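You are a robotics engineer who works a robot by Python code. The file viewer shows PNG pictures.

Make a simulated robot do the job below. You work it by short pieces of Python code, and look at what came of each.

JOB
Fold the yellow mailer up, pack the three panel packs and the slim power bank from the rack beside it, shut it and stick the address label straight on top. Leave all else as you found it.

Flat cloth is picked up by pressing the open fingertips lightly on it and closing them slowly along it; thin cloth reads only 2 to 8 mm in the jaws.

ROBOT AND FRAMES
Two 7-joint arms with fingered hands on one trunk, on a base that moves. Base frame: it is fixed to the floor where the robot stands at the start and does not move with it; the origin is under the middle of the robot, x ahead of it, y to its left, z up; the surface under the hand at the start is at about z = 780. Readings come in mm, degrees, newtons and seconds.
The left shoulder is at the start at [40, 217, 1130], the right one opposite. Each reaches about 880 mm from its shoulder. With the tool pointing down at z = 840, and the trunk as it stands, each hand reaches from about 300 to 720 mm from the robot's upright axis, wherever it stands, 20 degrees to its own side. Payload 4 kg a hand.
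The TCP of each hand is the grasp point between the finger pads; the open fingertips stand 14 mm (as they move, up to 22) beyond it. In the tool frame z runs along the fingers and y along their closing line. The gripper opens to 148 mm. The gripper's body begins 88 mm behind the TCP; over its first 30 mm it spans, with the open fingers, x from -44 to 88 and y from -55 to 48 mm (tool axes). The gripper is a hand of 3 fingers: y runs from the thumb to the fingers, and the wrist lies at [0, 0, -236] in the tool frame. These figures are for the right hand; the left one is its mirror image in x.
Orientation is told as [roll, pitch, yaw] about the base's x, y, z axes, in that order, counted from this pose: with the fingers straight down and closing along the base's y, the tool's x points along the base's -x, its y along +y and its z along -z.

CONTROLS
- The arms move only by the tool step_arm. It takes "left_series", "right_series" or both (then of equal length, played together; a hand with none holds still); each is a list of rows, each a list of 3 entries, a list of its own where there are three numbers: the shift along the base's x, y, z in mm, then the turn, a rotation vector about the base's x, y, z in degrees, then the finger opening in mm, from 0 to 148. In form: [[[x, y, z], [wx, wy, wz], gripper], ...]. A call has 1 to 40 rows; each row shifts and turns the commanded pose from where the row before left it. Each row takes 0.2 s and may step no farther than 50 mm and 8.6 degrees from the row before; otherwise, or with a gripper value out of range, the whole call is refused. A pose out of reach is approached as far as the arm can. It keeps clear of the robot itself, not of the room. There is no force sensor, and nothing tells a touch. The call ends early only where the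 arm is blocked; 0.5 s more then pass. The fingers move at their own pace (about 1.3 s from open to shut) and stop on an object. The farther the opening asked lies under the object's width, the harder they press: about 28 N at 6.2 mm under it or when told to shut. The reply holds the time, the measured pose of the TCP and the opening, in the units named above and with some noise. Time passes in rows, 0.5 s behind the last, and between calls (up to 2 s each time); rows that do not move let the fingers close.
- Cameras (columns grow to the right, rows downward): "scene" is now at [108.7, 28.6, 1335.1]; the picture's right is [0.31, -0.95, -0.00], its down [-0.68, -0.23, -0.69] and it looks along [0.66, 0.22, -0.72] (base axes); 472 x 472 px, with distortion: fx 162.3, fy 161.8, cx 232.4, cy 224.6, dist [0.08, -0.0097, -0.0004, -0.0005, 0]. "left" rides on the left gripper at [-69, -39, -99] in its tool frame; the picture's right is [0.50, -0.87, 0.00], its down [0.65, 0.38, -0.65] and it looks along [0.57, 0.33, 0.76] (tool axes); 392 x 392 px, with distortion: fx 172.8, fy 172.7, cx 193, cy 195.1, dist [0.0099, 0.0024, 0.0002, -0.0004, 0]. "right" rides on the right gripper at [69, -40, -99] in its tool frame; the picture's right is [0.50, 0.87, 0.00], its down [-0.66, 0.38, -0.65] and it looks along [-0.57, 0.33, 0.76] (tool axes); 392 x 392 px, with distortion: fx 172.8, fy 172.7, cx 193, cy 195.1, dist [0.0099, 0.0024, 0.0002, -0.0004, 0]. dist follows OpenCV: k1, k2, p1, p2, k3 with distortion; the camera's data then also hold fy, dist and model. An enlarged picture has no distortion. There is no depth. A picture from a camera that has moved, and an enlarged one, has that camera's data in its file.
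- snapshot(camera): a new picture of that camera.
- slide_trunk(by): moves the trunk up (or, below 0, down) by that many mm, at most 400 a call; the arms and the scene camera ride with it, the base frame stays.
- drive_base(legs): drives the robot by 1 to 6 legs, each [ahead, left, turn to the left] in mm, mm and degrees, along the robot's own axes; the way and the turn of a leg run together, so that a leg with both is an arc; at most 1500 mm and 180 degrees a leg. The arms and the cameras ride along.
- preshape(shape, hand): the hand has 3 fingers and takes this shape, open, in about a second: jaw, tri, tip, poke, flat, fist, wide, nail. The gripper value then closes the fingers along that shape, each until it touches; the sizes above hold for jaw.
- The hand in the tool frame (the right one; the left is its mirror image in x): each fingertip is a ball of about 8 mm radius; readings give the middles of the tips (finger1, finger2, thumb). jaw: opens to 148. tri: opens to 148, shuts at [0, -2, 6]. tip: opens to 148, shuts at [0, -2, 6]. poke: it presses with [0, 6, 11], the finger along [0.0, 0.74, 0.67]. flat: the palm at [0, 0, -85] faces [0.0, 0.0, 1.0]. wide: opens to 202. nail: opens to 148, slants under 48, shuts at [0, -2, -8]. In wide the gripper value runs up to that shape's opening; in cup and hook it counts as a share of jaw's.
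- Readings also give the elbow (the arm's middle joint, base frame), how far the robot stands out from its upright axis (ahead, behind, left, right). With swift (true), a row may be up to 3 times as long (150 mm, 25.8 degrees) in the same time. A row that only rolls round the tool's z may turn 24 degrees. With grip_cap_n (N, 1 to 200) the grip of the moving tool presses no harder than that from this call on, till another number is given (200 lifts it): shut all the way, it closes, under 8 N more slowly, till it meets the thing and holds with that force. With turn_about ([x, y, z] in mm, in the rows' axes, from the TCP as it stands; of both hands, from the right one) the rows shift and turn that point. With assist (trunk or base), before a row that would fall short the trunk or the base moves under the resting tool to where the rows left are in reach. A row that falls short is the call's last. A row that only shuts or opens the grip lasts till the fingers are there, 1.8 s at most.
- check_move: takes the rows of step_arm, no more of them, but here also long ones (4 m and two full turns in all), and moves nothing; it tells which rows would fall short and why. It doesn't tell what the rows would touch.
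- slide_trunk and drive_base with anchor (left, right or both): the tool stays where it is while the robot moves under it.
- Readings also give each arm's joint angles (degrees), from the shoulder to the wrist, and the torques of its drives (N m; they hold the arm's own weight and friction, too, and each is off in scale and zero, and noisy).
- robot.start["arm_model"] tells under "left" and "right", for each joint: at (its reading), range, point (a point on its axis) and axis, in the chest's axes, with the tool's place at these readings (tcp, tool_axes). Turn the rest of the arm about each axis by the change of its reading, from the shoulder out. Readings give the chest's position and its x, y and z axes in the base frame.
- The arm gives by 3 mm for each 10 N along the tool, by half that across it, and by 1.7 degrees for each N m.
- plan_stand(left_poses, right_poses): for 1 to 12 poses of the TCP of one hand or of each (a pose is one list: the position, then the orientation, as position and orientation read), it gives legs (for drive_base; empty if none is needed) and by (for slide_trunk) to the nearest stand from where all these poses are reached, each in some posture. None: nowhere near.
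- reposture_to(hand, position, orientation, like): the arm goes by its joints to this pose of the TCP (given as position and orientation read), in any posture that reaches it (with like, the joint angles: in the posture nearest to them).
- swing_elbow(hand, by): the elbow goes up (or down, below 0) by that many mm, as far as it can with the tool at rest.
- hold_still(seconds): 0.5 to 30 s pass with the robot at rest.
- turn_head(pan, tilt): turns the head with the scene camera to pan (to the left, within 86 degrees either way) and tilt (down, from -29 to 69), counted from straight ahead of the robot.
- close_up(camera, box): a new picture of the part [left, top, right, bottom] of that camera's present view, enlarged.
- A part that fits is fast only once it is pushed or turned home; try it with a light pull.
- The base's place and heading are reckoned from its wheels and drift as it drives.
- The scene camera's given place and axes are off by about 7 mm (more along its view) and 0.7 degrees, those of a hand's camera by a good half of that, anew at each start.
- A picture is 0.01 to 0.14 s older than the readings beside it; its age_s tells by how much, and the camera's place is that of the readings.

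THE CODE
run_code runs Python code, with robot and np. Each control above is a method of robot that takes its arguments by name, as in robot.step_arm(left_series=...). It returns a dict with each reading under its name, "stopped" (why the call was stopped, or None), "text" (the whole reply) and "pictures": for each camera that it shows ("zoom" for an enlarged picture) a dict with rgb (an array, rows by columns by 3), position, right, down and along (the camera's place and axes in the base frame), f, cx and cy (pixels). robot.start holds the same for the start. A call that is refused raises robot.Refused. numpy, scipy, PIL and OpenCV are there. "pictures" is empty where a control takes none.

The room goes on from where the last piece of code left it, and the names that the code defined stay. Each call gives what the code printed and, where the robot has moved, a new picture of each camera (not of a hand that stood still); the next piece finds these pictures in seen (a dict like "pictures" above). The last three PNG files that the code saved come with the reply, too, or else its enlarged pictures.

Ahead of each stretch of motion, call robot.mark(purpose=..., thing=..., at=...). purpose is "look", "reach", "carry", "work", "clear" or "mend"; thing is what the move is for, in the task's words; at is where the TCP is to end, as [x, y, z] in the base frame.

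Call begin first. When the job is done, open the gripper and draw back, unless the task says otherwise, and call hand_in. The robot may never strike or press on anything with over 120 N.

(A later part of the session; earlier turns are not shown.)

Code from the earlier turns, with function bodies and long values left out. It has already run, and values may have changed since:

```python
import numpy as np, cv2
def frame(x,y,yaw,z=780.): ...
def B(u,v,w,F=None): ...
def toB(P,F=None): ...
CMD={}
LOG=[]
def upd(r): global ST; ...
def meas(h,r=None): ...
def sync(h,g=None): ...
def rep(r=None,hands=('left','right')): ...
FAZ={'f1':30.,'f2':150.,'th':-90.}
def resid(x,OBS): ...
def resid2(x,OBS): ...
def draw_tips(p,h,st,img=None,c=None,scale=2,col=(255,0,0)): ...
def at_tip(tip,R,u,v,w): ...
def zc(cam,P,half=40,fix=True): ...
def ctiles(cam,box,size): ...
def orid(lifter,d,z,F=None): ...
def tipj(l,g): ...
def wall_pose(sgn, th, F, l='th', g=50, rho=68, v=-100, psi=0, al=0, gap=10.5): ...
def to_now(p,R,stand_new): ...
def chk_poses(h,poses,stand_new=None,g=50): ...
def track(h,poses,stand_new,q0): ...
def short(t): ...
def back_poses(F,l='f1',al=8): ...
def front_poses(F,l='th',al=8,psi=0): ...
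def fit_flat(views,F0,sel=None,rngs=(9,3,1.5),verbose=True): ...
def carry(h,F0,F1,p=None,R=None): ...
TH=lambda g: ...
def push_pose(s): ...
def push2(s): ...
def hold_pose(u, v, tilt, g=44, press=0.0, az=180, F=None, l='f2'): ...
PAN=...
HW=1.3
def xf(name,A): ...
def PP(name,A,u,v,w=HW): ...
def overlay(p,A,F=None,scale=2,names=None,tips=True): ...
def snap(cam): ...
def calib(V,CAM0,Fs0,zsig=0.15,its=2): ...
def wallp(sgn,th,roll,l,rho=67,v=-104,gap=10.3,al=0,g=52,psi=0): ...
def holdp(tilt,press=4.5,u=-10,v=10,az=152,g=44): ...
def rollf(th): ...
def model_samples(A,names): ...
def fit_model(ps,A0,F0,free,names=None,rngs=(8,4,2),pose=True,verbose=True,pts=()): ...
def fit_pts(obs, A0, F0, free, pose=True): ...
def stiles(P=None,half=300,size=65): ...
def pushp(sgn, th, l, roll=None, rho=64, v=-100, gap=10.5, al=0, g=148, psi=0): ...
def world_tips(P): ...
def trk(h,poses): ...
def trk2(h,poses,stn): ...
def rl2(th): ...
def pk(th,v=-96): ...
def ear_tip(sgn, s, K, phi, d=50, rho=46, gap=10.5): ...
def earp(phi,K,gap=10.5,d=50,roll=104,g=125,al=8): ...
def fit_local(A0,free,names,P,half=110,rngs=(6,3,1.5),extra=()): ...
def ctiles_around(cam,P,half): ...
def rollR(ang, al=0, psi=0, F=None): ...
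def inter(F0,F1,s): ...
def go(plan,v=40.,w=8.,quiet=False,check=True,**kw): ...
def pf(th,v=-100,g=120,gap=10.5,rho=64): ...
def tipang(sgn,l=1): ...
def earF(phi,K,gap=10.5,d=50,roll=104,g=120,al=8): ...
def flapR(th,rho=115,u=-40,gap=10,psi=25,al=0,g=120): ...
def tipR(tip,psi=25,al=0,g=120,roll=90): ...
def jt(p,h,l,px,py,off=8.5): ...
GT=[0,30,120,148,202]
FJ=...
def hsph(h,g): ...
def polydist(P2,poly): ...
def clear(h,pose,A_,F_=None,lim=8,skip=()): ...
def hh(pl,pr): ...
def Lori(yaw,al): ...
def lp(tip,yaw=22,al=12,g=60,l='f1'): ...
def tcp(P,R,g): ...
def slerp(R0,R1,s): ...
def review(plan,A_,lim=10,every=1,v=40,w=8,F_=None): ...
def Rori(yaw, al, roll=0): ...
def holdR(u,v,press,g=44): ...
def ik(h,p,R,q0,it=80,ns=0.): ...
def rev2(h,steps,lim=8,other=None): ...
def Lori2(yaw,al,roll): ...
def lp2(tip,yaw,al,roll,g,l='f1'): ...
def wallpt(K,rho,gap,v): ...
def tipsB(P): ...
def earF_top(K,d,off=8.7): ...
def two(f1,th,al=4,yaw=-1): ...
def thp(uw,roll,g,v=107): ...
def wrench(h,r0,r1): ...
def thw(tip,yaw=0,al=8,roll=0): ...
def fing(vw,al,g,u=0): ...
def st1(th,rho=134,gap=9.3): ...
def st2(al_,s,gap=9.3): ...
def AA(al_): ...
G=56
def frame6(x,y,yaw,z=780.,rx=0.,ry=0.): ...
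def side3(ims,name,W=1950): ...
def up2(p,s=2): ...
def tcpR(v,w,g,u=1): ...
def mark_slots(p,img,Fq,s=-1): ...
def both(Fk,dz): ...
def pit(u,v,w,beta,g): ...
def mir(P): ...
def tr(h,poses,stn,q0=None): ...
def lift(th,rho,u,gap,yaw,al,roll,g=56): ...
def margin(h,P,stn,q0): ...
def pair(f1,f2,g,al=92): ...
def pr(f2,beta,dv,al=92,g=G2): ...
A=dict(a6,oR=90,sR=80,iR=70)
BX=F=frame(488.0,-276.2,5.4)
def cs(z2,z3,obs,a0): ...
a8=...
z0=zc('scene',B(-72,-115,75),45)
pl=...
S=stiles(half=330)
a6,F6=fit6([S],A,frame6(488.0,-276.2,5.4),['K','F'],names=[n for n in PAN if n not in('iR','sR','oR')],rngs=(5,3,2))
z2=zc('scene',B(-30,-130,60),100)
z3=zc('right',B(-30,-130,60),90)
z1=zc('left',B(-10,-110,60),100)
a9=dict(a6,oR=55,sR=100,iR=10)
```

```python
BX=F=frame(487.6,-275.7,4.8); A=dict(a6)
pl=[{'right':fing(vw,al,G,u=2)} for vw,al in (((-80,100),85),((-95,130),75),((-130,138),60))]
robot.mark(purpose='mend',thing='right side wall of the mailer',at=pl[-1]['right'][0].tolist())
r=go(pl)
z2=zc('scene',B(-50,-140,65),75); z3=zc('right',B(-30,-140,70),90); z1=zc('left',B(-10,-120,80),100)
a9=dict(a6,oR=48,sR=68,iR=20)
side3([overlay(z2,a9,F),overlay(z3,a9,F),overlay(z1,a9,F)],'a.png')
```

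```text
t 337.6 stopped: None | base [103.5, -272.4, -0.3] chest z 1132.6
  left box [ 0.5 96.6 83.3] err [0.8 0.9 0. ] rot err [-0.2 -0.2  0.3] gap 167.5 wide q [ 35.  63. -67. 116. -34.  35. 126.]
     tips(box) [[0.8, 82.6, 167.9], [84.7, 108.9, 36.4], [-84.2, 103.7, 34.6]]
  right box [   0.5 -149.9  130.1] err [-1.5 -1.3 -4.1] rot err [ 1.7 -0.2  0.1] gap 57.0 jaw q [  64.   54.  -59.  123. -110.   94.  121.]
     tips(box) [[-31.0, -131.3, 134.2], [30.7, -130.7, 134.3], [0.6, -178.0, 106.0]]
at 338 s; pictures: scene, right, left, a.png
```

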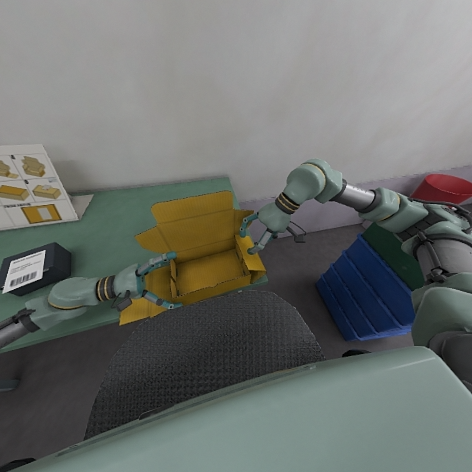

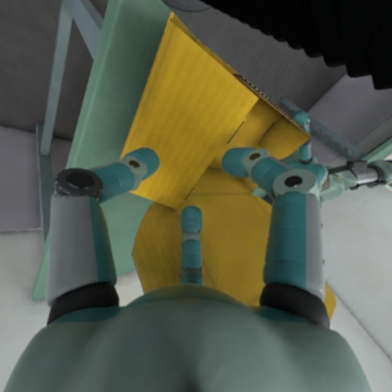

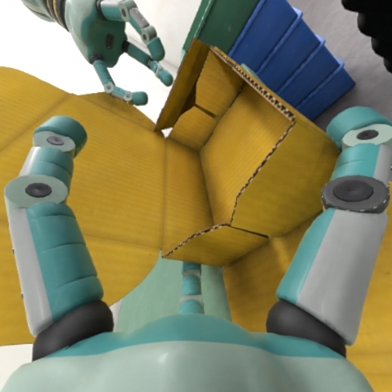

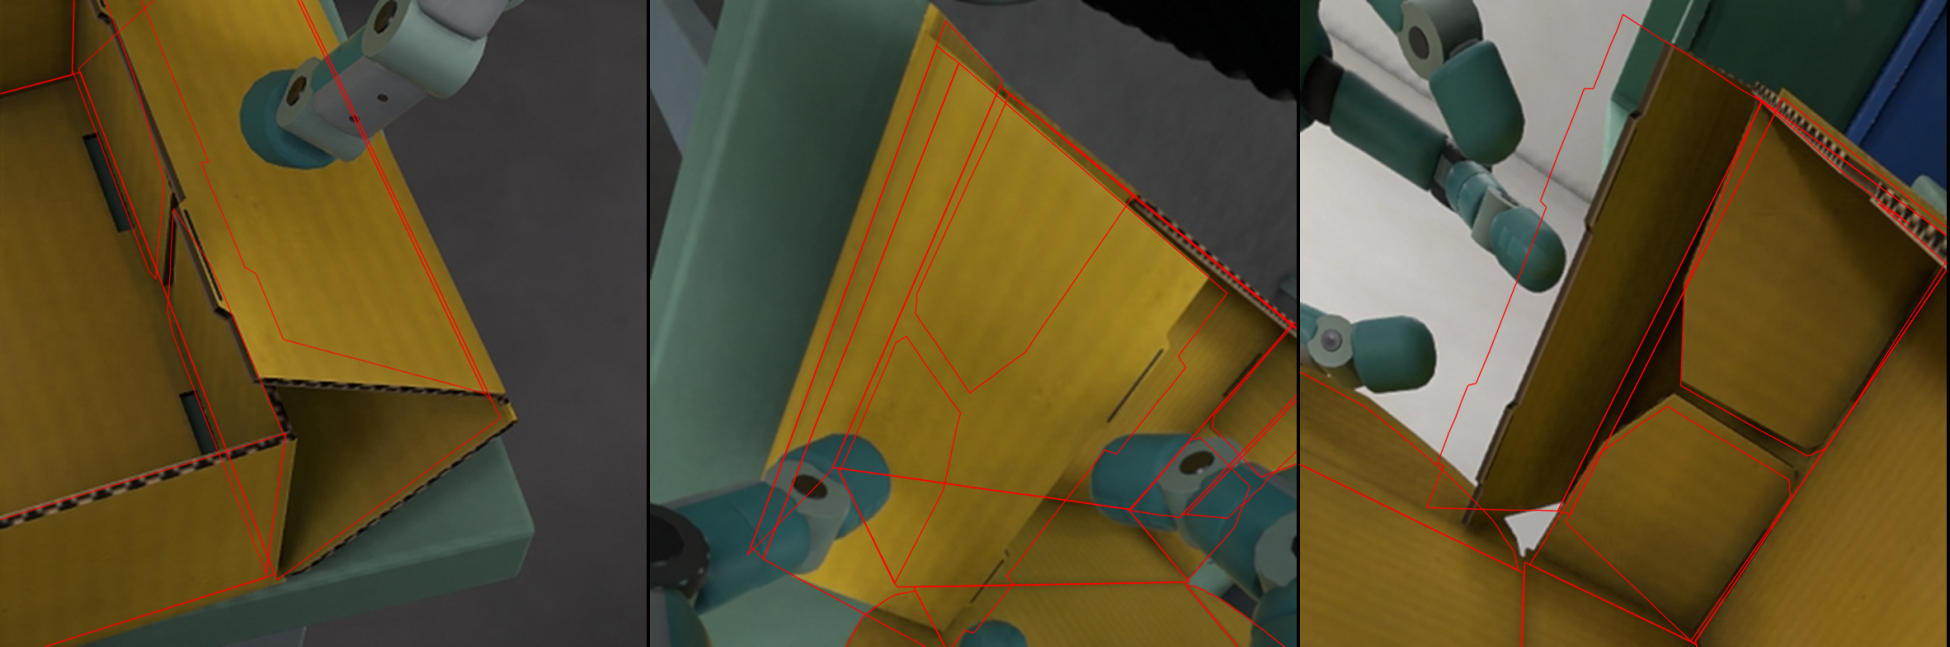

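```python
p_,R_=meas('right'); CMD['right']=[p_-BX['R']@np.array([-1.2,0.3,1.0]),R_,56.]
k2=472/647;k3=392/647
a8=fit_pts([(z2,515*k2,421*k2,'oR',-78.2,-196.3),(z2,258*k2,379*k2,'iR',-71.1,-275.8),(z2,497*k2,396*k2,'sR',-74,-202.7),(z1,369*k3,42*k3,'iR',-71.1,-275.8),(z3,556*k3,277*k3,'iR',-71.1,-275.8)],dict(a6,oR=44,sR=75,iR=26),F,['oR','sR','iR'],pose=False)[0]
def thumb(vw,al,g=56,u=2):
    R=Rori(0,al,30); return (B(u,vw[0],vw[1])-R@tipj('th',g),R,float(g))
AS=dict(sR=a8['sR'],iR=a8['iR']); A=dict(A,oR=a8['oR'],**AS)
st=[(thumb((-198,80),45),{}),(thumb((-196,50),30),{}),(thumb((-180,34),24),{})]+[(thumb(st1(t,60),al),dict(oR=t)) for t,al in ((45,24),(56,32),(67,40),(78,48),(89,55))]
st+=[(thumb((-130,w),al),dict(oR=90,sR=s1_,iR=s2_)) for w,al,s1_,s2_ in ((58,64,80,28),(56,73,88,34),(52,82,92,40),(44,89,95,48),(34,90,95,57))]
for s in st: print(tipsB(s[0]))
rev2('right',st)
```

```text
pts {'oR': 44.9, 'sR': 72.2, 'iR': 28.4} [ 487.6 -275.7  780. ] 4.8 res [-1.2 -0.4 -0.  -1.5 -0.7 -0.1 -0.7  1.6 -0.7 -0.8]
[[-29, -160, 118], [33, -160, 118], [2, -198, 80]]
[[-29, -169, 97], [33, -169, 97], [2, -196, 50]]
[[-29, -158, 83], [33, -158, 83], [2, -180, 34]]
[[-29, -148, 86], [33, -148, 86], [2, -170, 37]]
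[[-29, -133, 92], [33, -133, 92], [2, -162, 46]]
[[-29, -118, 94], [33, -118, 94], [2, -153, 53]]
[[-29, -102, 94], [33, -102, 94], [2, -142, 58]]
[[-29, -87, 92], [33, -87, 92], [2, -131, 61]]
[[-29, -81, 82], [33, -81, 82], [2, -130, 58]]
[[-29, -78, 72], [33, -78, 72], [2, -130, 56]]
[[-29, -77, 60], [33, -77, 60], [2, -130, 52]]
[[-29, -76, 45], [33, -76, 45], [2, -130, 44]]
[[-29, -76, 34], [33, -76, 34], [2, -130, 34]]
   [2, -177, 110]  [52, 60, -54, 115, -95, 81, 106] hh 237 {} 
   [2, -183, 84]  [40, 61, -51, 106, -77, 73, 87] hh 251 {} 
   [2, -171, 69]  [36, 59, -51, 103, -71, 71, 80] hh 245 {} f1.tip/iR:2 f2.tip/iR:2 f1.d/iR:7 f2.d/iR:7
   [2, -161, 72]  [38, 59, -53, 104, -71, 69, 82] hh 234 {'oR': 45} f1.tip/iR:-1 f2.tip/iR:-1 th.tip/oR:-0 f1.d/iR:4 f2.d/iR:4 th.d/oR:5
   [2, -148, 80]  [45, 59, -58, 110, -80, 67, 95] hh 219 {'oR': 56} th.tip/oR:0 f2.tip/iR:1 f1.tip/iR:1 th.d/oR:5 f1.d/iR:6 f2.d/iR:6
   [2, -134, 84]  [53, 58, -63, 115, -90, 68, 109] hh 204 {'oR': 67} th.tip/oR:-0 f1.tip/iR:4 f2.tip/iR:4 th.d/oR:5
   [2, -120, 87]  [60, 55, -68, 119, -101, 72, 120] hh 190 {'oR': 78} th.tip/oR:-0 th.d/oR:5 f1.tip/iR:6 f2.tip/iR:6
   [2, -105, 87]  [65, 50, -72, 122, -109, 77, 129] hh 175 {'oR': 89} th.tip/oR:0 th.tip/eKR:4 th.tip/eFR:5 th.d/oR:5
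   [2, -100, 79]  [70, 46, -77, 123, -118, 85, 134] hh 170 {'oR': 90, 'sR': 80, 'iR': 28} th.tip/oR:-0 th.tip/eKR:3 th.tip/eFR:4 f1.tip/iR:4 f2.tip/iR:4 th.d/oR:5
   [2, -97, 72]  [75, 40, -83, 123, -124, 93, 139] hh 163 {'oR': 90, 'sR': 88, 'iR': 34} th.tip/oR:-0 th.tip/eKR:3 th.tip/eFR:4 th.d/oR:5 f2.tip/iR:5 f1.tip/iR:5 th.d/eKR:7
   [2, -95, 63]  [80, 34, -89, 122, -129, 100, 142] hh 153 {'oR': 90, 'sR': 92, 'iR': 40} th.tip/oR:-0 th.tip/eKR:3 f2.tip/iR:3 f1.tip/iR:3 th.tip/eFR:4 th.d/oR:4 th.d/eKR:7
   [2, -94, 51]  [82, 29, -94, 120, -132, 104, 144] hh 140 {'oR': 90, 'sR': 95, 'iR': 48} th.tip/oR:-0 f2.tip/iR:2 f1.tip/iR:2 th.tip/eKR:3 th.d/oR:3 th.tip/eFR:4 th.d/eKR:6
   [2, -94, 40]  [82, 29, -95, 119, -133, 103, 144] hh 138 {'oR': 90, 'sR': 95, 'iR': 57} th.tip/oR:-0 th.tip/eKR:3 th.d/oR:3 th.tip/eFR:4 f2.tip/iR:5 f1.tip/iR:5 th.d/eKR:6
at 338 s; pictures: none, as the robot has not moved
```

```python
import inspect
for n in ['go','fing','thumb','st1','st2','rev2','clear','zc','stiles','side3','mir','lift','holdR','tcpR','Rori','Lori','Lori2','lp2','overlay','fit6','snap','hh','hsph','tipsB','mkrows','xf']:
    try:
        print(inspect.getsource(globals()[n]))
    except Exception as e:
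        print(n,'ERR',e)
print(A)
for s in st: print(np.round(toB(s[0][0],F),1) if True else '', s[0][2], s[1])
```

```text
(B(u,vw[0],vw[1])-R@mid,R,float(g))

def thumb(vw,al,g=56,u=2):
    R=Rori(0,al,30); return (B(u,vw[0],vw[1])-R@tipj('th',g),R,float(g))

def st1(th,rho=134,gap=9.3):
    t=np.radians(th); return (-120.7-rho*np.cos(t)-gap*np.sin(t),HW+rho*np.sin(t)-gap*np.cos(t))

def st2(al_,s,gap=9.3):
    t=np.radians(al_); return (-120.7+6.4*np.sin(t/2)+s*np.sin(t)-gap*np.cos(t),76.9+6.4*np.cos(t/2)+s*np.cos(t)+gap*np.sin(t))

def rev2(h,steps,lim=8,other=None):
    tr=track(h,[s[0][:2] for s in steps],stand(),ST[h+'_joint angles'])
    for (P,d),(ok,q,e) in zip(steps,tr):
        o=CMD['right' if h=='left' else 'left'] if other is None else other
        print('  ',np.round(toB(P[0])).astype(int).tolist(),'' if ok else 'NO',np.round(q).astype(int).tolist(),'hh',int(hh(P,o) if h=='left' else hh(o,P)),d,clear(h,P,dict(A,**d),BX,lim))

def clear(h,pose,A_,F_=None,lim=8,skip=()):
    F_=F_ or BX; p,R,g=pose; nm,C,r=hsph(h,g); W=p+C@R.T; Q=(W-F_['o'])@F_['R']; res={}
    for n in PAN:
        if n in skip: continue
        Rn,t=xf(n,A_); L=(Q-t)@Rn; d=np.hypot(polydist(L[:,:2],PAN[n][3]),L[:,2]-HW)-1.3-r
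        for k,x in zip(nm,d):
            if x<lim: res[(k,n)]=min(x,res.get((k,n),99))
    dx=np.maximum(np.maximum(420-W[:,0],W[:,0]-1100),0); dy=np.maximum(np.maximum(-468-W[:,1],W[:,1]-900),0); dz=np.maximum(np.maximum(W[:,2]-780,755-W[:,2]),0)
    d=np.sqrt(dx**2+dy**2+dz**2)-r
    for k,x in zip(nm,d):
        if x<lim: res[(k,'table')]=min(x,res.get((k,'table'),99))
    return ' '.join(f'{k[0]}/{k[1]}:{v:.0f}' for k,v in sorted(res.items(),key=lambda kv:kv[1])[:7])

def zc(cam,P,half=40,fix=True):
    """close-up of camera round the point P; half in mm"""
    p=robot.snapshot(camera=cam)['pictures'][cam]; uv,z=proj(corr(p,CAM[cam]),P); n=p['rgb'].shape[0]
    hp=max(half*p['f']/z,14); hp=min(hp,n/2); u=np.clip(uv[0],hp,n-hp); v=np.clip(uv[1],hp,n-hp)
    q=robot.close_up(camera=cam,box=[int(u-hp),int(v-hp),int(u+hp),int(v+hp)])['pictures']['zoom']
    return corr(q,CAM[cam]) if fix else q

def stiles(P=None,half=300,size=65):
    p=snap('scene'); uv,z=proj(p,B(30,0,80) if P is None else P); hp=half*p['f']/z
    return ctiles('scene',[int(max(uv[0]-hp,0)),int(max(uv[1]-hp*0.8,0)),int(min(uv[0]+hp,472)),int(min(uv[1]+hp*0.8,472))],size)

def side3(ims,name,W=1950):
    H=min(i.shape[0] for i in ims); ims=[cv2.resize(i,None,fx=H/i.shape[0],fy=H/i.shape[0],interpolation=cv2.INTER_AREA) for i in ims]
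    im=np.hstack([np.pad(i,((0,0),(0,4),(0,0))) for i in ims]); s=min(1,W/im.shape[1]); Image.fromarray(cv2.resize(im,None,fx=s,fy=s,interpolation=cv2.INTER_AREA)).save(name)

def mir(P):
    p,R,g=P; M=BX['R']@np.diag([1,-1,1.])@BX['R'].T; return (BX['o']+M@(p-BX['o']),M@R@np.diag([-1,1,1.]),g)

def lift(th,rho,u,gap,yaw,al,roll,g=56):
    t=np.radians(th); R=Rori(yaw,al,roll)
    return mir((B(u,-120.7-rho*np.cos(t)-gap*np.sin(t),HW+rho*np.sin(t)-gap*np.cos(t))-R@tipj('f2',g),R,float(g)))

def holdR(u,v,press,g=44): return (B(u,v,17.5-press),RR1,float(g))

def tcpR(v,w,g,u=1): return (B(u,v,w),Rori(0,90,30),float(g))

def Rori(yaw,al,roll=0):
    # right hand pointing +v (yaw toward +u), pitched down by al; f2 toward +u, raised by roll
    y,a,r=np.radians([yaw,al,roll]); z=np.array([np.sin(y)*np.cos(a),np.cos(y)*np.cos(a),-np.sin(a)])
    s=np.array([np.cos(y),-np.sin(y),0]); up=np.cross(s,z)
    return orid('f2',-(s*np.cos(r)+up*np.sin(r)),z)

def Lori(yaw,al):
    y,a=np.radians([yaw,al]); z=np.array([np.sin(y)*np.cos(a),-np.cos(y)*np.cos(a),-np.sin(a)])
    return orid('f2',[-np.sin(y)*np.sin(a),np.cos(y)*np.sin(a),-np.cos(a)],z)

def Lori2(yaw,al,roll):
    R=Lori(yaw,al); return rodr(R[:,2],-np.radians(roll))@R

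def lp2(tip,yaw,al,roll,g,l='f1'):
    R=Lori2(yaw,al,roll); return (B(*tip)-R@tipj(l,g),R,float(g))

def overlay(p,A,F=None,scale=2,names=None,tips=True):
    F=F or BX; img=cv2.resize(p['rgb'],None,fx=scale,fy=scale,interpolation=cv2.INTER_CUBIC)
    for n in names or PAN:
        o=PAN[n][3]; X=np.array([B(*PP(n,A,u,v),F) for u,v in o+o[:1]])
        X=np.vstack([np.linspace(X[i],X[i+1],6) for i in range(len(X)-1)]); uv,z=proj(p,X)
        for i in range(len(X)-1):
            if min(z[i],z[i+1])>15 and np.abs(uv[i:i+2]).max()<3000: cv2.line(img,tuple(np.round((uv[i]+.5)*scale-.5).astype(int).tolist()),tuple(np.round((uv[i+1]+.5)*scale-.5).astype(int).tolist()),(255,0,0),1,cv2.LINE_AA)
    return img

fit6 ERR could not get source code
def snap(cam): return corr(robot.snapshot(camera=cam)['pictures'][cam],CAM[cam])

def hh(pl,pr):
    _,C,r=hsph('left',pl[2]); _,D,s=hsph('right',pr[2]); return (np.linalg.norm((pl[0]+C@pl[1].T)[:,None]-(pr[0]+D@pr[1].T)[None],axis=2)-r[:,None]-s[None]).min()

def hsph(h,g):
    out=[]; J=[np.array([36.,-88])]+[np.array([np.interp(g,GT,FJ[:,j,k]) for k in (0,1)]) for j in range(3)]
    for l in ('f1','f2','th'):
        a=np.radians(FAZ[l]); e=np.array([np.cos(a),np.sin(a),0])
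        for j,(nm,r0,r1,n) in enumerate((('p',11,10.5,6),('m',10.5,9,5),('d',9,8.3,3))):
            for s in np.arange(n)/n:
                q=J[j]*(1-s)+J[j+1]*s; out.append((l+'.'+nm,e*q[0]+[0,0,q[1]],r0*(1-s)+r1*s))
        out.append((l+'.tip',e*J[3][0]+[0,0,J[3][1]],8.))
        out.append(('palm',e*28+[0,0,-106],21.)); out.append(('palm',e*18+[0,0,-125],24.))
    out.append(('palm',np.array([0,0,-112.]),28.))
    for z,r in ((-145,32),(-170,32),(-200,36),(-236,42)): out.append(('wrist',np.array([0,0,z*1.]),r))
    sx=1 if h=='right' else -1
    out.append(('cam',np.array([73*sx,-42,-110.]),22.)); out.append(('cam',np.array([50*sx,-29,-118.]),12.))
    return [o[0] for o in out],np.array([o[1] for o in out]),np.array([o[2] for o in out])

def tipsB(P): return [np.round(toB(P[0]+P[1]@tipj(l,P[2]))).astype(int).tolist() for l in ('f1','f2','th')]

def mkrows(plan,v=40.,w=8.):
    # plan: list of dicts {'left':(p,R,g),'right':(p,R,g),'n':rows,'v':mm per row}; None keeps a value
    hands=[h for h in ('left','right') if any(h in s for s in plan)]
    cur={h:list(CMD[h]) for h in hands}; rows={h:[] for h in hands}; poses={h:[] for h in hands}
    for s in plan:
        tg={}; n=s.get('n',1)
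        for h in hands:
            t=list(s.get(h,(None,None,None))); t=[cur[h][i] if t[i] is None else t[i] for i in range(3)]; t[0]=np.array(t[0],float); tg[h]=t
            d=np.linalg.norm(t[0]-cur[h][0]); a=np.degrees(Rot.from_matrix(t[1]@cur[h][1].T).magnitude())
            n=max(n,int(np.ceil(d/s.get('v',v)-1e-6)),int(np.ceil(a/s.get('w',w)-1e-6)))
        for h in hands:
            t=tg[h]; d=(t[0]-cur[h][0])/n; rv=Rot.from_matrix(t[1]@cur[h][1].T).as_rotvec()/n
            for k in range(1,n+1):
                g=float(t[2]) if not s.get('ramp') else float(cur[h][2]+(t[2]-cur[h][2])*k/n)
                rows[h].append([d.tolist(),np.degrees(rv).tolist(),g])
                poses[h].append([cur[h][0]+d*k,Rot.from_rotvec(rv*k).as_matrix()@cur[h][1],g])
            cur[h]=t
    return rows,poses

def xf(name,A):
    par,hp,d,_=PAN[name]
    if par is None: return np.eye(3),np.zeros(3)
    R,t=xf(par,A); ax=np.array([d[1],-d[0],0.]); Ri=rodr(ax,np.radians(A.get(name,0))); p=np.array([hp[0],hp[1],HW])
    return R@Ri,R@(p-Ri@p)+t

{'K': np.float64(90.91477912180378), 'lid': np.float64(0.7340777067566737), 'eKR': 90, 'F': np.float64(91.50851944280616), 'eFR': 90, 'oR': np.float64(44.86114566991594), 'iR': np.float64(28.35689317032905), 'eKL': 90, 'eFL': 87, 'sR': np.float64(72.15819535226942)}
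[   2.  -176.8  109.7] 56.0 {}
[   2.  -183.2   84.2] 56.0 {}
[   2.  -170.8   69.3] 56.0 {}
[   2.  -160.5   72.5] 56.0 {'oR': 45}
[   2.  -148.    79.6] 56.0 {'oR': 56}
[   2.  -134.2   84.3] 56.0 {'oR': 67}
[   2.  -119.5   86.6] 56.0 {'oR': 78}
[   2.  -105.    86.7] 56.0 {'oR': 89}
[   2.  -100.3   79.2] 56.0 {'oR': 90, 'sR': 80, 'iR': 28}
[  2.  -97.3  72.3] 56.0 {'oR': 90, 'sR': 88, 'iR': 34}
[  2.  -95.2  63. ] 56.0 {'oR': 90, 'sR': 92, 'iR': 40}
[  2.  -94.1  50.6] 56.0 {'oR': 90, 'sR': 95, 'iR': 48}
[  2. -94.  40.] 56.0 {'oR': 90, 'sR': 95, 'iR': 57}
at 338 s; pictures: none, as the robot has not moved
```

```python
import builtins
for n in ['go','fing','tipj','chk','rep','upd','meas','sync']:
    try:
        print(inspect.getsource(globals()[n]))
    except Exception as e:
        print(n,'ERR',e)
im=stiles(half=330)
print(type(im))
pl=snap('left'); pr_=snap('right')
side3([im['rgb'] if isinstance(im,dict) else im, up2(pl['rgb']) if callable(up2) else pl['rgb'], up2(pr_['rgb'])],'a.png')
```

```text
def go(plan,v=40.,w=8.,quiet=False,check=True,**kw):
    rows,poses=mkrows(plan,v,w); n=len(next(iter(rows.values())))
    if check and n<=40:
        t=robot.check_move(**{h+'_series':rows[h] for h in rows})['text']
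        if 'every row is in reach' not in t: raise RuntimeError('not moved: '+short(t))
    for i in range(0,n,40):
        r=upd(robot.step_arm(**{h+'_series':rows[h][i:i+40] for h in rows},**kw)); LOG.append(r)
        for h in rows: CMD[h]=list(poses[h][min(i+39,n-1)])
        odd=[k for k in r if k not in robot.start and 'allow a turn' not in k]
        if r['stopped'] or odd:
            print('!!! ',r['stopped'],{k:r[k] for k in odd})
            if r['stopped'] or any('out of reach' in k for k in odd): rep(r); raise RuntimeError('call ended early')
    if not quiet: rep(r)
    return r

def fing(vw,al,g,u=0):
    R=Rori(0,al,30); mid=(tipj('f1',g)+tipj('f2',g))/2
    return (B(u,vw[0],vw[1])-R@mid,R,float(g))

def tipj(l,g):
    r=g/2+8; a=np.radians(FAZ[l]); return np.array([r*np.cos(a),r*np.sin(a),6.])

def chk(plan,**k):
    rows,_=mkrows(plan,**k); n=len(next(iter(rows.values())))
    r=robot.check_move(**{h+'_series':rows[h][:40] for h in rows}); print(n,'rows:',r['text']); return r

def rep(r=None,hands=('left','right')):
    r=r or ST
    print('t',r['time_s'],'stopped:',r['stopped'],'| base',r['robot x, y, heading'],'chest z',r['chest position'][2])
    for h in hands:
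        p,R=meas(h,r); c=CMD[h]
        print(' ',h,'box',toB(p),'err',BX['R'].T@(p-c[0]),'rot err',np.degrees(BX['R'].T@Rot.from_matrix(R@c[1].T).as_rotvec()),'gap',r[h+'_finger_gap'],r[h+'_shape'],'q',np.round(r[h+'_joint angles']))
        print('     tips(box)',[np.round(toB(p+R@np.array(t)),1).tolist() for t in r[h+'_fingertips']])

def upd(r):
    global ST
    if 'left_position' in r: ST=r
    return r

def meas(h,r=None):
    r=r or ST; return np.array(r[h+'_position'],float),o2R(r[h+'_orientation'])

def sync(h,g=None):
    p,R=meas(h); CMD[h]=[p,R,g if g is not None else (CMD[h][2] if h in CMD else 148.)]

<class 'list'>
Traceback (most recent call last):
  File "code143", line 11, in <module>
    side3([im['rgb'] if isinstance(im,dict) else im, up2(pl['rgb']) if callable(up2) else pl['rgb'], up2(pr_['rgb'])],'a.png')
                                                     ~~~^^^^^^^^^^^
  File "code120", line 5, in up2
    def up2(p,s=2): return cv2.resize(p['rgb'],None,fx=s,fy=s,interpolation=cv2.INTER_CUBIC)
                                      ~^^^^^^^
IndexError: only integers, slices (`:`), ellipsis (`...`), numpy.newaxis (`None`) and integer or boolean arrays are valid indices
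at 338 s; pictures: 1820_zoom.png, 1821_zoom.png, 1822_zoom.png
```

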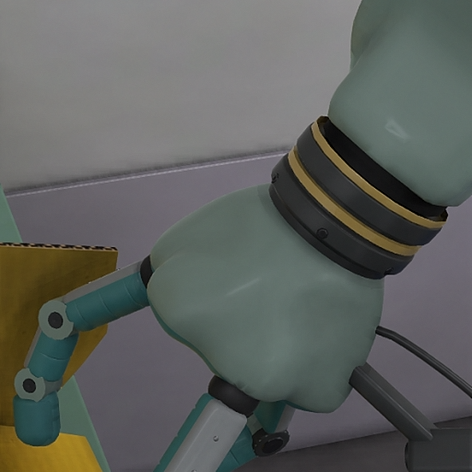

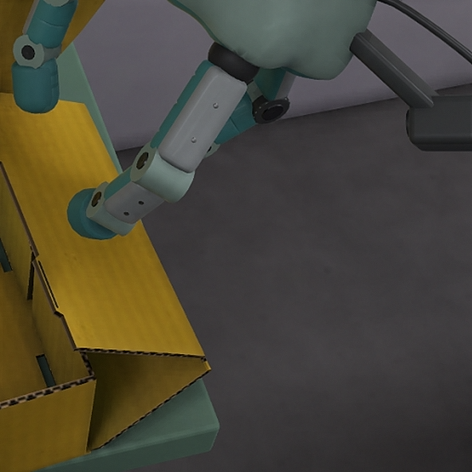

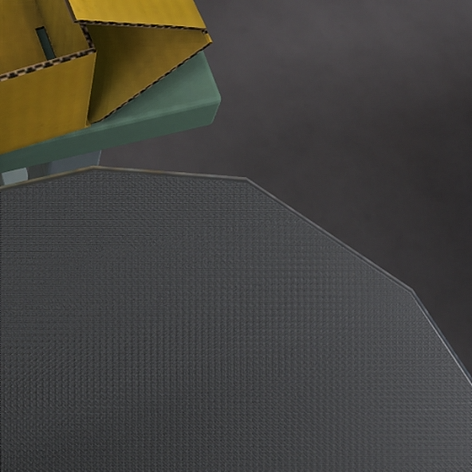

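```python
ps=snap('scene')
side3([up2(ps), up2(pl), up2(pr_)],'a.png')
for k in PAN: print(k,PAN[k])
print(HW,FAZ,GT,FJ)
```

```text
base (None, None, None, [(-76.8, -120.7), (76.8, -120.7), (76.8, 120.7), (-76.8, 120.7)])
F ('base', (-76.8, 0), (-1, 0), [(-76.8, -118.2), (-151.6, -118.2), (-151.6, -11), (-141, 0), (-151.6, 11), (-151.6, 118.2), (-76.8, 118.2)])
K ('base', (76.8, 0), (1, 0), [(76.8, -118.2), (151.6, -118.2), (151.6, 118.2), (76.8, 118.2)])
lid ('K', (151.6, 0), (1, 0), [(151.6, -110.3), (301.3, -110.3), (301.3, 110.3), (151.6, 110.3)])
tuck ('lid', (301.3, 0), (1, 0), [(301.3, -105.4), (350, -105.4), (365, -99), (372, -84), (372, 84), (365, 99), (350, 105.4), (301.3, 105.4)])
eFL ('F', (0, 118.2), (0, 1), [(-79.5, 118.2), (-79.5, 185), (-84, 190.1), (-134, 190.1), (-146.5, 165.5), (-149.5, 118.2)])
eKL ('K', (0, 118.2), (0, 1), [(79.5, 118.2), (79.5, 185), (84, 190.1), (134, 190.1), (146.5, 165.5), (149.5, 118.2)])
dL ('lid', (0, 110.3), (0, 1), [(154, 110.3), (156, 122), (165, 138), (186, 157), (218, 175.8), (272, 175.8), (294, 110.3)])
oL ('base', (0, 120.7), (0, 1), [(-78.2, 120.7), (-78.2, 196.3), (78.2, 196.3), (78.2, 120.7)])
sL ('oL', (0, 196.3), (0, 1), [(-74, 196.3), (-74, 202.7), (74, 202.7), (74, 196.3)])
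iL ('sL', (0, 202.7), (0, 1), [(-74, 202.7), (-71.1, 275.8), (-55, 275.8), (-54, 279), (-27, 279), (-26, 275.8), (26, 275.8), (27, 279), (54, 279), (55, 275.8), (71.1, 275.8), (74, 202.7)])
eFR ('F', (0, -118.2), (0, -1), [(-79.5, -118.2), (-79.5, -185), (-84, -190.1), (-134, -190.1), (-146.5, -165.5), (-149.5, -118.2)])
eKR ('K', (0, -118.2), (0, -1), [(79.5, -118.2), (79.5, -185), (84, -190.1), (134, -190.1), (146.5, -165.5), (149.5, -118.2)])
dR ('lid', (0, -110.3), (0, -1), [(154, -110.3), (156, -122), (165, -138), (186, -157), (218, -175.8), (272, -175.8), (294, -110.3)])
oR ('base', (0, -120.7), (0, -1), [(-78.2, -120.7), (-78.2, -196.3), (78.2, -196.3), (78.2, -120.7)])
sR ('oR', (0, -196.3), (0, -1), [(-74, -196.3), (-74, -202.7), (74, -202.7), (74, -196.3)])
iR ('sR', (0, -202.7), (0, -1), [(-74, -202.7), (-71.1, -275.8), (-55, -275.8), (-54, -279), (-27, -279), (-26, -275.8), (26, -275.8), (27, -279), (54, -279), (55, -275.8), (71.1, -275.8), (74, -202.7)])
1.3 {'f1': 30.0, 'f2': 150.0, 'th': -90.0} [0, 30, 120, 148, 202] [[[ 45.  -37. ]
  [ 25.   -7. ]
  [  8.    6. ]]

 [[ 52.  -39. ]
  [ 37.   -8. ]
  [ 23.    6. ]]

 [[ 70.5 -48. ]
  [ 73.  -12.5]
  [ 68.    6. ]]

 [[ 75.  -52. ]
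  [ 83.  -14. ]
  [ 82.    6. ]]

 [[ 76.  -55. ]
  [ 98.  -28. ]
  [109.  -12. ]]]
at 338 s; pictures: a.png
```

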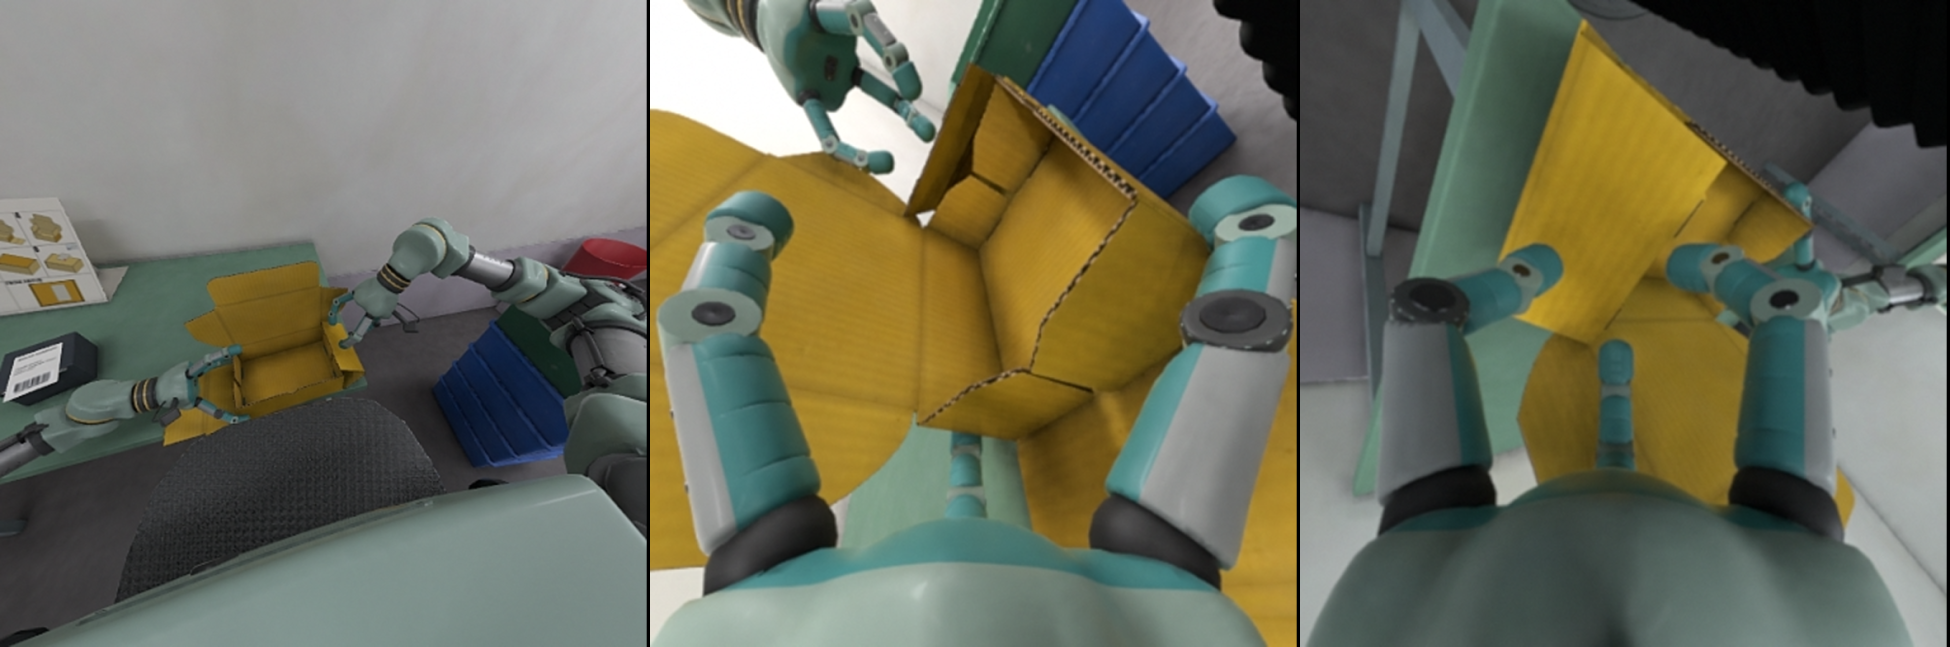

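```python
rep()
rev2('right',st)
for s in st: print(tipsB(s[0]))
```

```text
t 337.6 stopped: None | base [103.5, -272.4, -0.3] chest z 1132.6
  left box [ 0.5 96.6 83.3] err [0.8 0.9 0. ] rot err [-0.2 -0.2  0.3] gap 167.5 wide q [ 35.  63. -67. 116. -34.  35. 126.]
     tips(box) [[0.8, 82.6, 167.9], [84.7, 108.9, 36.4], [-84.2, 103.7, 34.6]]
  right box [   0.5 -149.9  130.1] err [-1.2  0.3  1. ] rot err [0. 0. 0.] gap 57.0 jaw q [  64.   54.  -59.  123. -110.   94.  121.]
     tips(box) [[-31.0, -131.3, 134.2], [30.7, -130.7, 134.3], [0.6, -178.0, 106.0]]
   [2, -177, 110]  [52, 60, -54, 115, -95, 81, 106] hh 237 {} 
   [2, -183, 84]  [40, 61, -51, 106, -77, 73, 87] hh 251 {} 
   [2, -171, 69]  [36, 59, -51, 103, -71, 71, 80] hh 245 {} f1.tip/iR:2 f2.tip/iR:2 f1.d/iR:7 f2.d/iR:7
   [2, -161, 72]  [38, 59, -53, 104, -71, 69, 82] hh 234 {'oR': 45} f1.tip/iR:-1 f2.tip/iR:-1 th.tip/oR:-0 f1.d/iR:4 f2.d/iR:4 th.d/oR:5
   [2, -148, 80]  [45, 59, -58, 110, -80, 67, 95] hh 219 {'oR': 56} th.tip/oR:0 f2.tip/iR:1 f1.tip/iR:1 th.d/oR:5 f1.d/iR:6 f2.d/iR:6
   [2, -134, 84]  [53, 58, -63, 115, -90, 68, 109] hh 204 {'oR': 67} th.tip/oR:-0 f1.tip/iR:4 f2.tip/iR:4 th.d/oR:5
   [2, -120, 87]  [60, 55, -68, 119, -101, 72, 120] hh 190 {'oR': 78} th.tip/oR:-0 th.d/oR:5 f1.tip/iR:6 f2.tip/iR:6
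   [2, -105, 87]  [65, 50, -72, 122, -109, 77, 129] hh 175 {'oR': 89} th.tip/oR:0 th.tip/eKR:4 th.tip/eFR:5 th.d/oR:5
   [2, -100, 79]  [70, 46, -77, 123, -118, 85, 134] hh 170 {'oR': 90, 'sR': 80, 'iR': 28} th.tip/oR:-0 th.tip/eKR:3 th.tip/eFR:4 f1.tip/iR:4 f2.tip/iR:4 th.d/oR:5
   [2, -97, 72]  [75, 40, -83, 123, -124, 93, 139] hh 163 {'oR': 90, 'sR': 88, 'iR': 34} th.tip/oR:-0 th.tip/eKR:3 th.tip/eFR:4 th.d/oR:5 f2.tip/iR:5 f1.tip/iR:5 th.d/eKR:7
   [2, -95, 63]  [80, 34, -89, 122, -129, 100, 142] hh 153 {'oR': 90, 'sR': 92, 'iR': 40} th.tip/oR:-0 th.tip/eKR:3 f2.tip/iR:3 f1.tip/iR:3 th.tip/eFR:4 th.d/oR:4 th.d/eKR:7
   [2, -94, 51]  [82, 29, -94, 120, -132, 104, 144] hh 140 {'oR': 90, 'sR': 95, 'iR': 48} th.tip/oR:-0 f2.tip/iR:2 f1.tip/iR:2 th.tip/eKR:3 th.d/oR:3 th.tip/eFR:4 th.d/eKR:6
   [2, -94, 40]  [82, 29, -95, 119, -133, 103, 144] hh 138 {'oR': 90, 'sR': 95, 'iR': 57} th.tip/oR:-0 th.tip/eKR:3 th.d/oR:3 th.tip/eFR:4 f2.tip/iR:5 f1.tip/iR:5 th.d/eKR:6
[[-29, -160, 118], [33, -160, 118], [2, -198, 80]]
[[-29, -169, 97], [33, -169, 97], [2, -196, 50]]
[[-29, -158, 83], [33, -158, 83], [2, -180, 34]]
[[-29, -148, 86], [33, -148, 86], [2, -170, 37]]
[[-29, -133, 92], [33, -133, 92], [2, -162, 46]]
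[[-29, -118, 94], [33, -118, 94], [2, -153, 53]]
[[-29, -102, 94], [33, -102, 94], [2, -142, 58]]
[[-29, -87, 92], [33, -87, 92], [2, -131, 61]]
[[-29, -81, 82], [33, -81, 82], [2, -130, 58]]
[[-29, -78, 72], [33, -78, 72], [2, -130, 56]]
[[-29, -77, 60], [33, -77, 60], [2, -130, 52]]
[[-29, -76, 45], [33, -76, 45], [2, -130, 44]]
[[-29, -76, 34], [33, -76, 34], [2, -130, 34]]
at 338 s; pictures: none, as the robot has not moved
```

```python
robot.mark(purpose='work',thing='right side wall of the yellow mailer',at=st[7][0][0].tolist())
go([{'right':s[0]} for s in st[:8]],v=30)
z1=zc('left',B(0,-110,50),90); z2=zc('scene',B(0,-110,50),110)
side3([up2(z1),up2(z2),up2(snap('right'))],'a.png')
```

```text
t 340.3 stopped: None | base [103.5, -272.4, -0.3] chest z 1132.6
  left box [ 0.6 98.4 83.6] err [1.  2.7 0.3] rot err [-0.  -0.3  0.4] gap 167.5 wide q [ 35.  63. -68. 116. -34.  35. 126.]
     tips(box) [[1.3, 82.0, 160.8], [85.1, 111.5, 38.1], [-82.4, 104.6, 35.7]]
  right box [   0.7 -107.1   90.9] err [-1.3 -2.1  4.2] rot err [-0.2  0.  -0.4] gap 56.9 jaw q [  59.   49.  -63.  123. -114.   85.  127.]
     tips(box) [[-30.5, -88.5, 96.1], [31.2, -88.5, 96.0], [0.7, -134.6, 64.2]]
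at 340 s; pictures: scene, right, a.png
```

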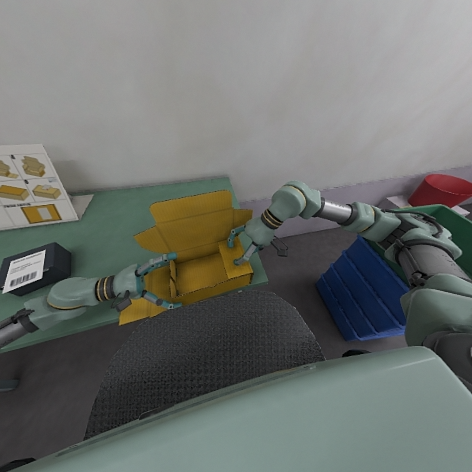

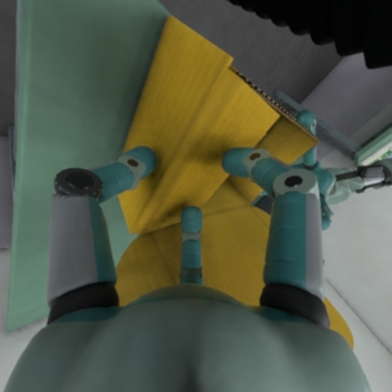

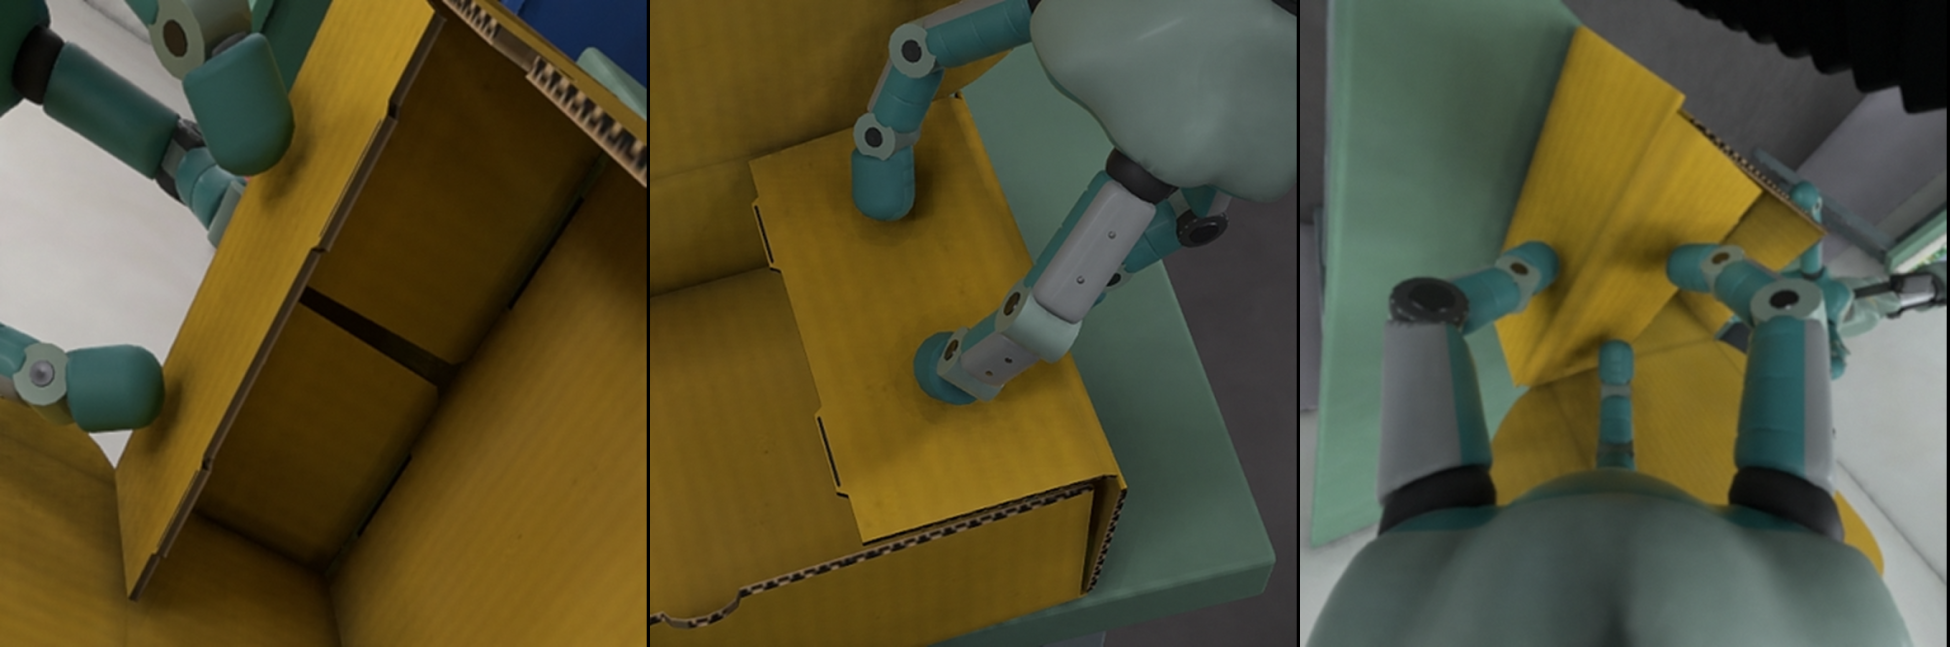

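```python
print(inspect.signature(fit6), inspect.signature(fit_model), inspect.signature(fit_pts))
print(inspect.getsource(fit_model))
A1=dict(A,oR=85,sR=72,iR=22)
side3([overlay(z1,A1,BX),overlay(z2,A1,BX)],'a.png')
```

```text
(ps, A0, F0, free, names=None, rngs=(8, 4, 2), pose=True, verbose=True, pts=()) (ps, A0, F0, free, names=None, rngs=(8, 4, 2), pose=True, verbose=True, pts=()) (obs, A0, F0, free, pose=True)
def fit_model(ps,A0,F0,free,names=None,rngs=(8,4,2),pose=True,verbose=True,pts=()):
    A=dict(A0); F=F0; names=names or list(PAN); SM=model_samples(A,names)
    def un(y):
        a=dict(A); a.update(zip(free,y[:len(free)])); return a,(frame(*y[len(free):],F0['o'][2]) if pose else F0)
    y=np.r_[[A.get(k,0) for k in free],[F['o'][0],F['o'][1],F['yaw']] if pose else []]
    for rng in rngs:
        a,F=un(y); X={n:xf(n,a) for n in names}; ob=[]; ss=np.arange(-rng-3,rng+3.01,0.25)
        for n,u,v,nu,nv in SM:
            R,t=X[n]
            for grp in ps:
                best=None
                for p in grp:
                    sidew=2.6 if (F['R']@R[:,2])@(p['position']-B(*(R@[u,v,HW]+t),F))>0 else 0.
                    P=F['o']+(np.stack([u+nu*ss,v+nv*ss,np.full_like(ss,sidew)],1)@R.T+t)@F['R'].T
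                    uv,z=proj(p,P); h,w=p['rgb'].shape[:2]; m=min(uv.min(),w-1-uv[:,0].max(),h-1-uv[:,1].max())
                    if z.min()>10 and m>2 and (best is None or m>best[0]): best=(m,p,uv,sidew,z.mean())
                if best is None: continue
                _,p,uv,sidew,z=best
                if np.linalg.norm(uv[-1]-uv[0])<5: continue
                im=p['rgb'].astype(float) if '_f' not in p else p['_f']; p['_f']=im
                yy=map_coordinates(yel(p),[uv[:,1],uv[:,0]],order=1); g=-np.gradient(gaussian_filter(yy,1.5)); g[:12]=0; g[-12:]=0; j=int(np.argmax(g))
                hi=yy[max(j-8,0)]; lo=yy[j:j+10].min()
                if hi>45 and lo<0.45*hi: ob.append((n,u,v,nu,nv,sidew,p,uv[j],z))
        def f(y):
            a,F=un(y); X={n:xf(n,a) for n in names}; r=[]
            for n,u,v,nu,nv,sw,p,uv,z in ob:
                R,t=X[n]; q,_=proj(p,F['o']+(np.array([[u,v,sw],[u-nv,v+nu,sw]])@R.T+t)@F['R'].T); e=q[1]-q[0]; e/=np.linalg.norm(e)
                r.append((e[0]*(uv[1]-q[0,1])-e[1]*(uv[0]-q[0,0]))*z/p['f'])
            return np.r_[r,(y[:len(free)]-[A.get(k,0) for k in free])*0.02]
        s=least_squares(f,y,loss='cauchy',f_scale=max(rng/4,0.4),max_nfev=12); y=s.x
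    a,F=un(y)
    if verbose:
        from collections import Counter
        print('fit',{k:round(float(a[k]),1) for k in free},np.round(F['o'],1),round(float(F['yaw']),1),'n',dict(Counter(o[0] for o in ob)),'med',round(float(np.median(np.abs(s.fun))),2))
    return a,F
at 340 s; pictures: a.png
```

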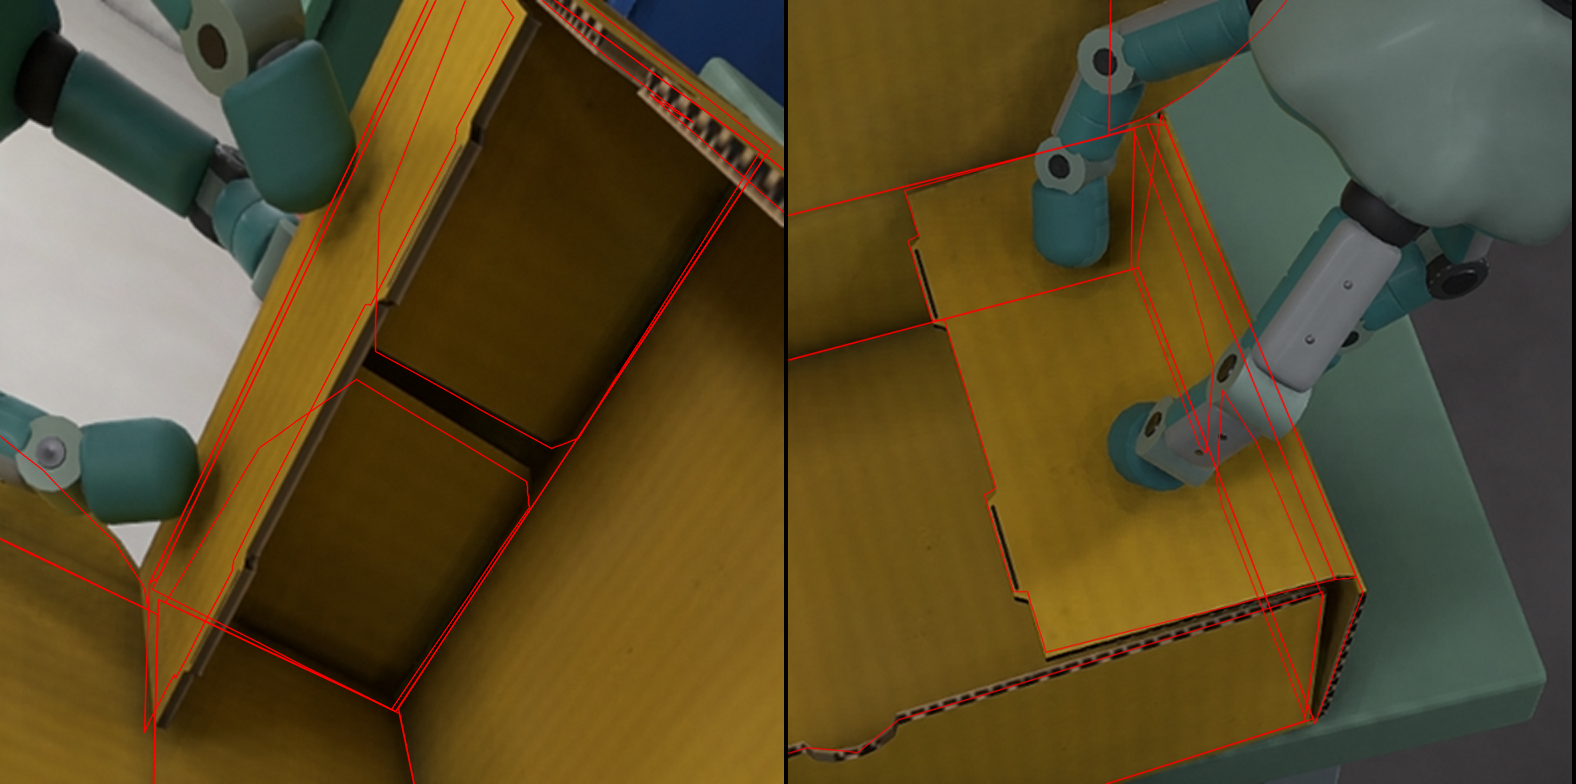

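```python
def sh(P,du=0,dv=0,dw=0,g=None): return (P[0]+BX['R']@np.array([du,dv,dw],float),P[1],P[2] if g is None else float(g))
robot.mark(purpose='work',thing='right side wall of the yellow mailer',at=st[12][0][0].tolist())
go([{'right':sh(s[0],0,1.5,-1)} for s in st[8:]],v=12)
z1=zc('left',B(0,-110,40),90); z2=zc('scene',B(0,-110,50),110); z3=zc('scene',B(-76,-118,70),30)
side3([up2(z1),up2(z2),up2(z3)],'a.png')
```

```text
t 342.7 stopped: None | base [103.5, -272.4, -0.3] chest z 1132.0
  left box [ 0.8 98.5 83.5] err [1.2 2.7 0.2] rot err [-0.1 -0.1  0.5] gap 166.5 wide q [ 35.  63. -67. 116. -34.  35. 126.]
     tips(box) [[1.4, 82.2, 159.1], [85.1, 111.6, 37.7], [-83.8, 105.6, 35.7]]
  right box [  2.4 -94.   43.1] err [ 0.4 -1.5  4.1] rot err [-0.4 -0.3 -0.4] gap 57.8 jaw q [  77.   29.  -88.  121. -140.  113.  140.]
     tips(box) [[-26.9, -75.8, 38.4], [33.0, -76.4, 38.0], [2.6, -130.5, 37.7]]
at 343 s; pictures: scene, right, left, a.png
```

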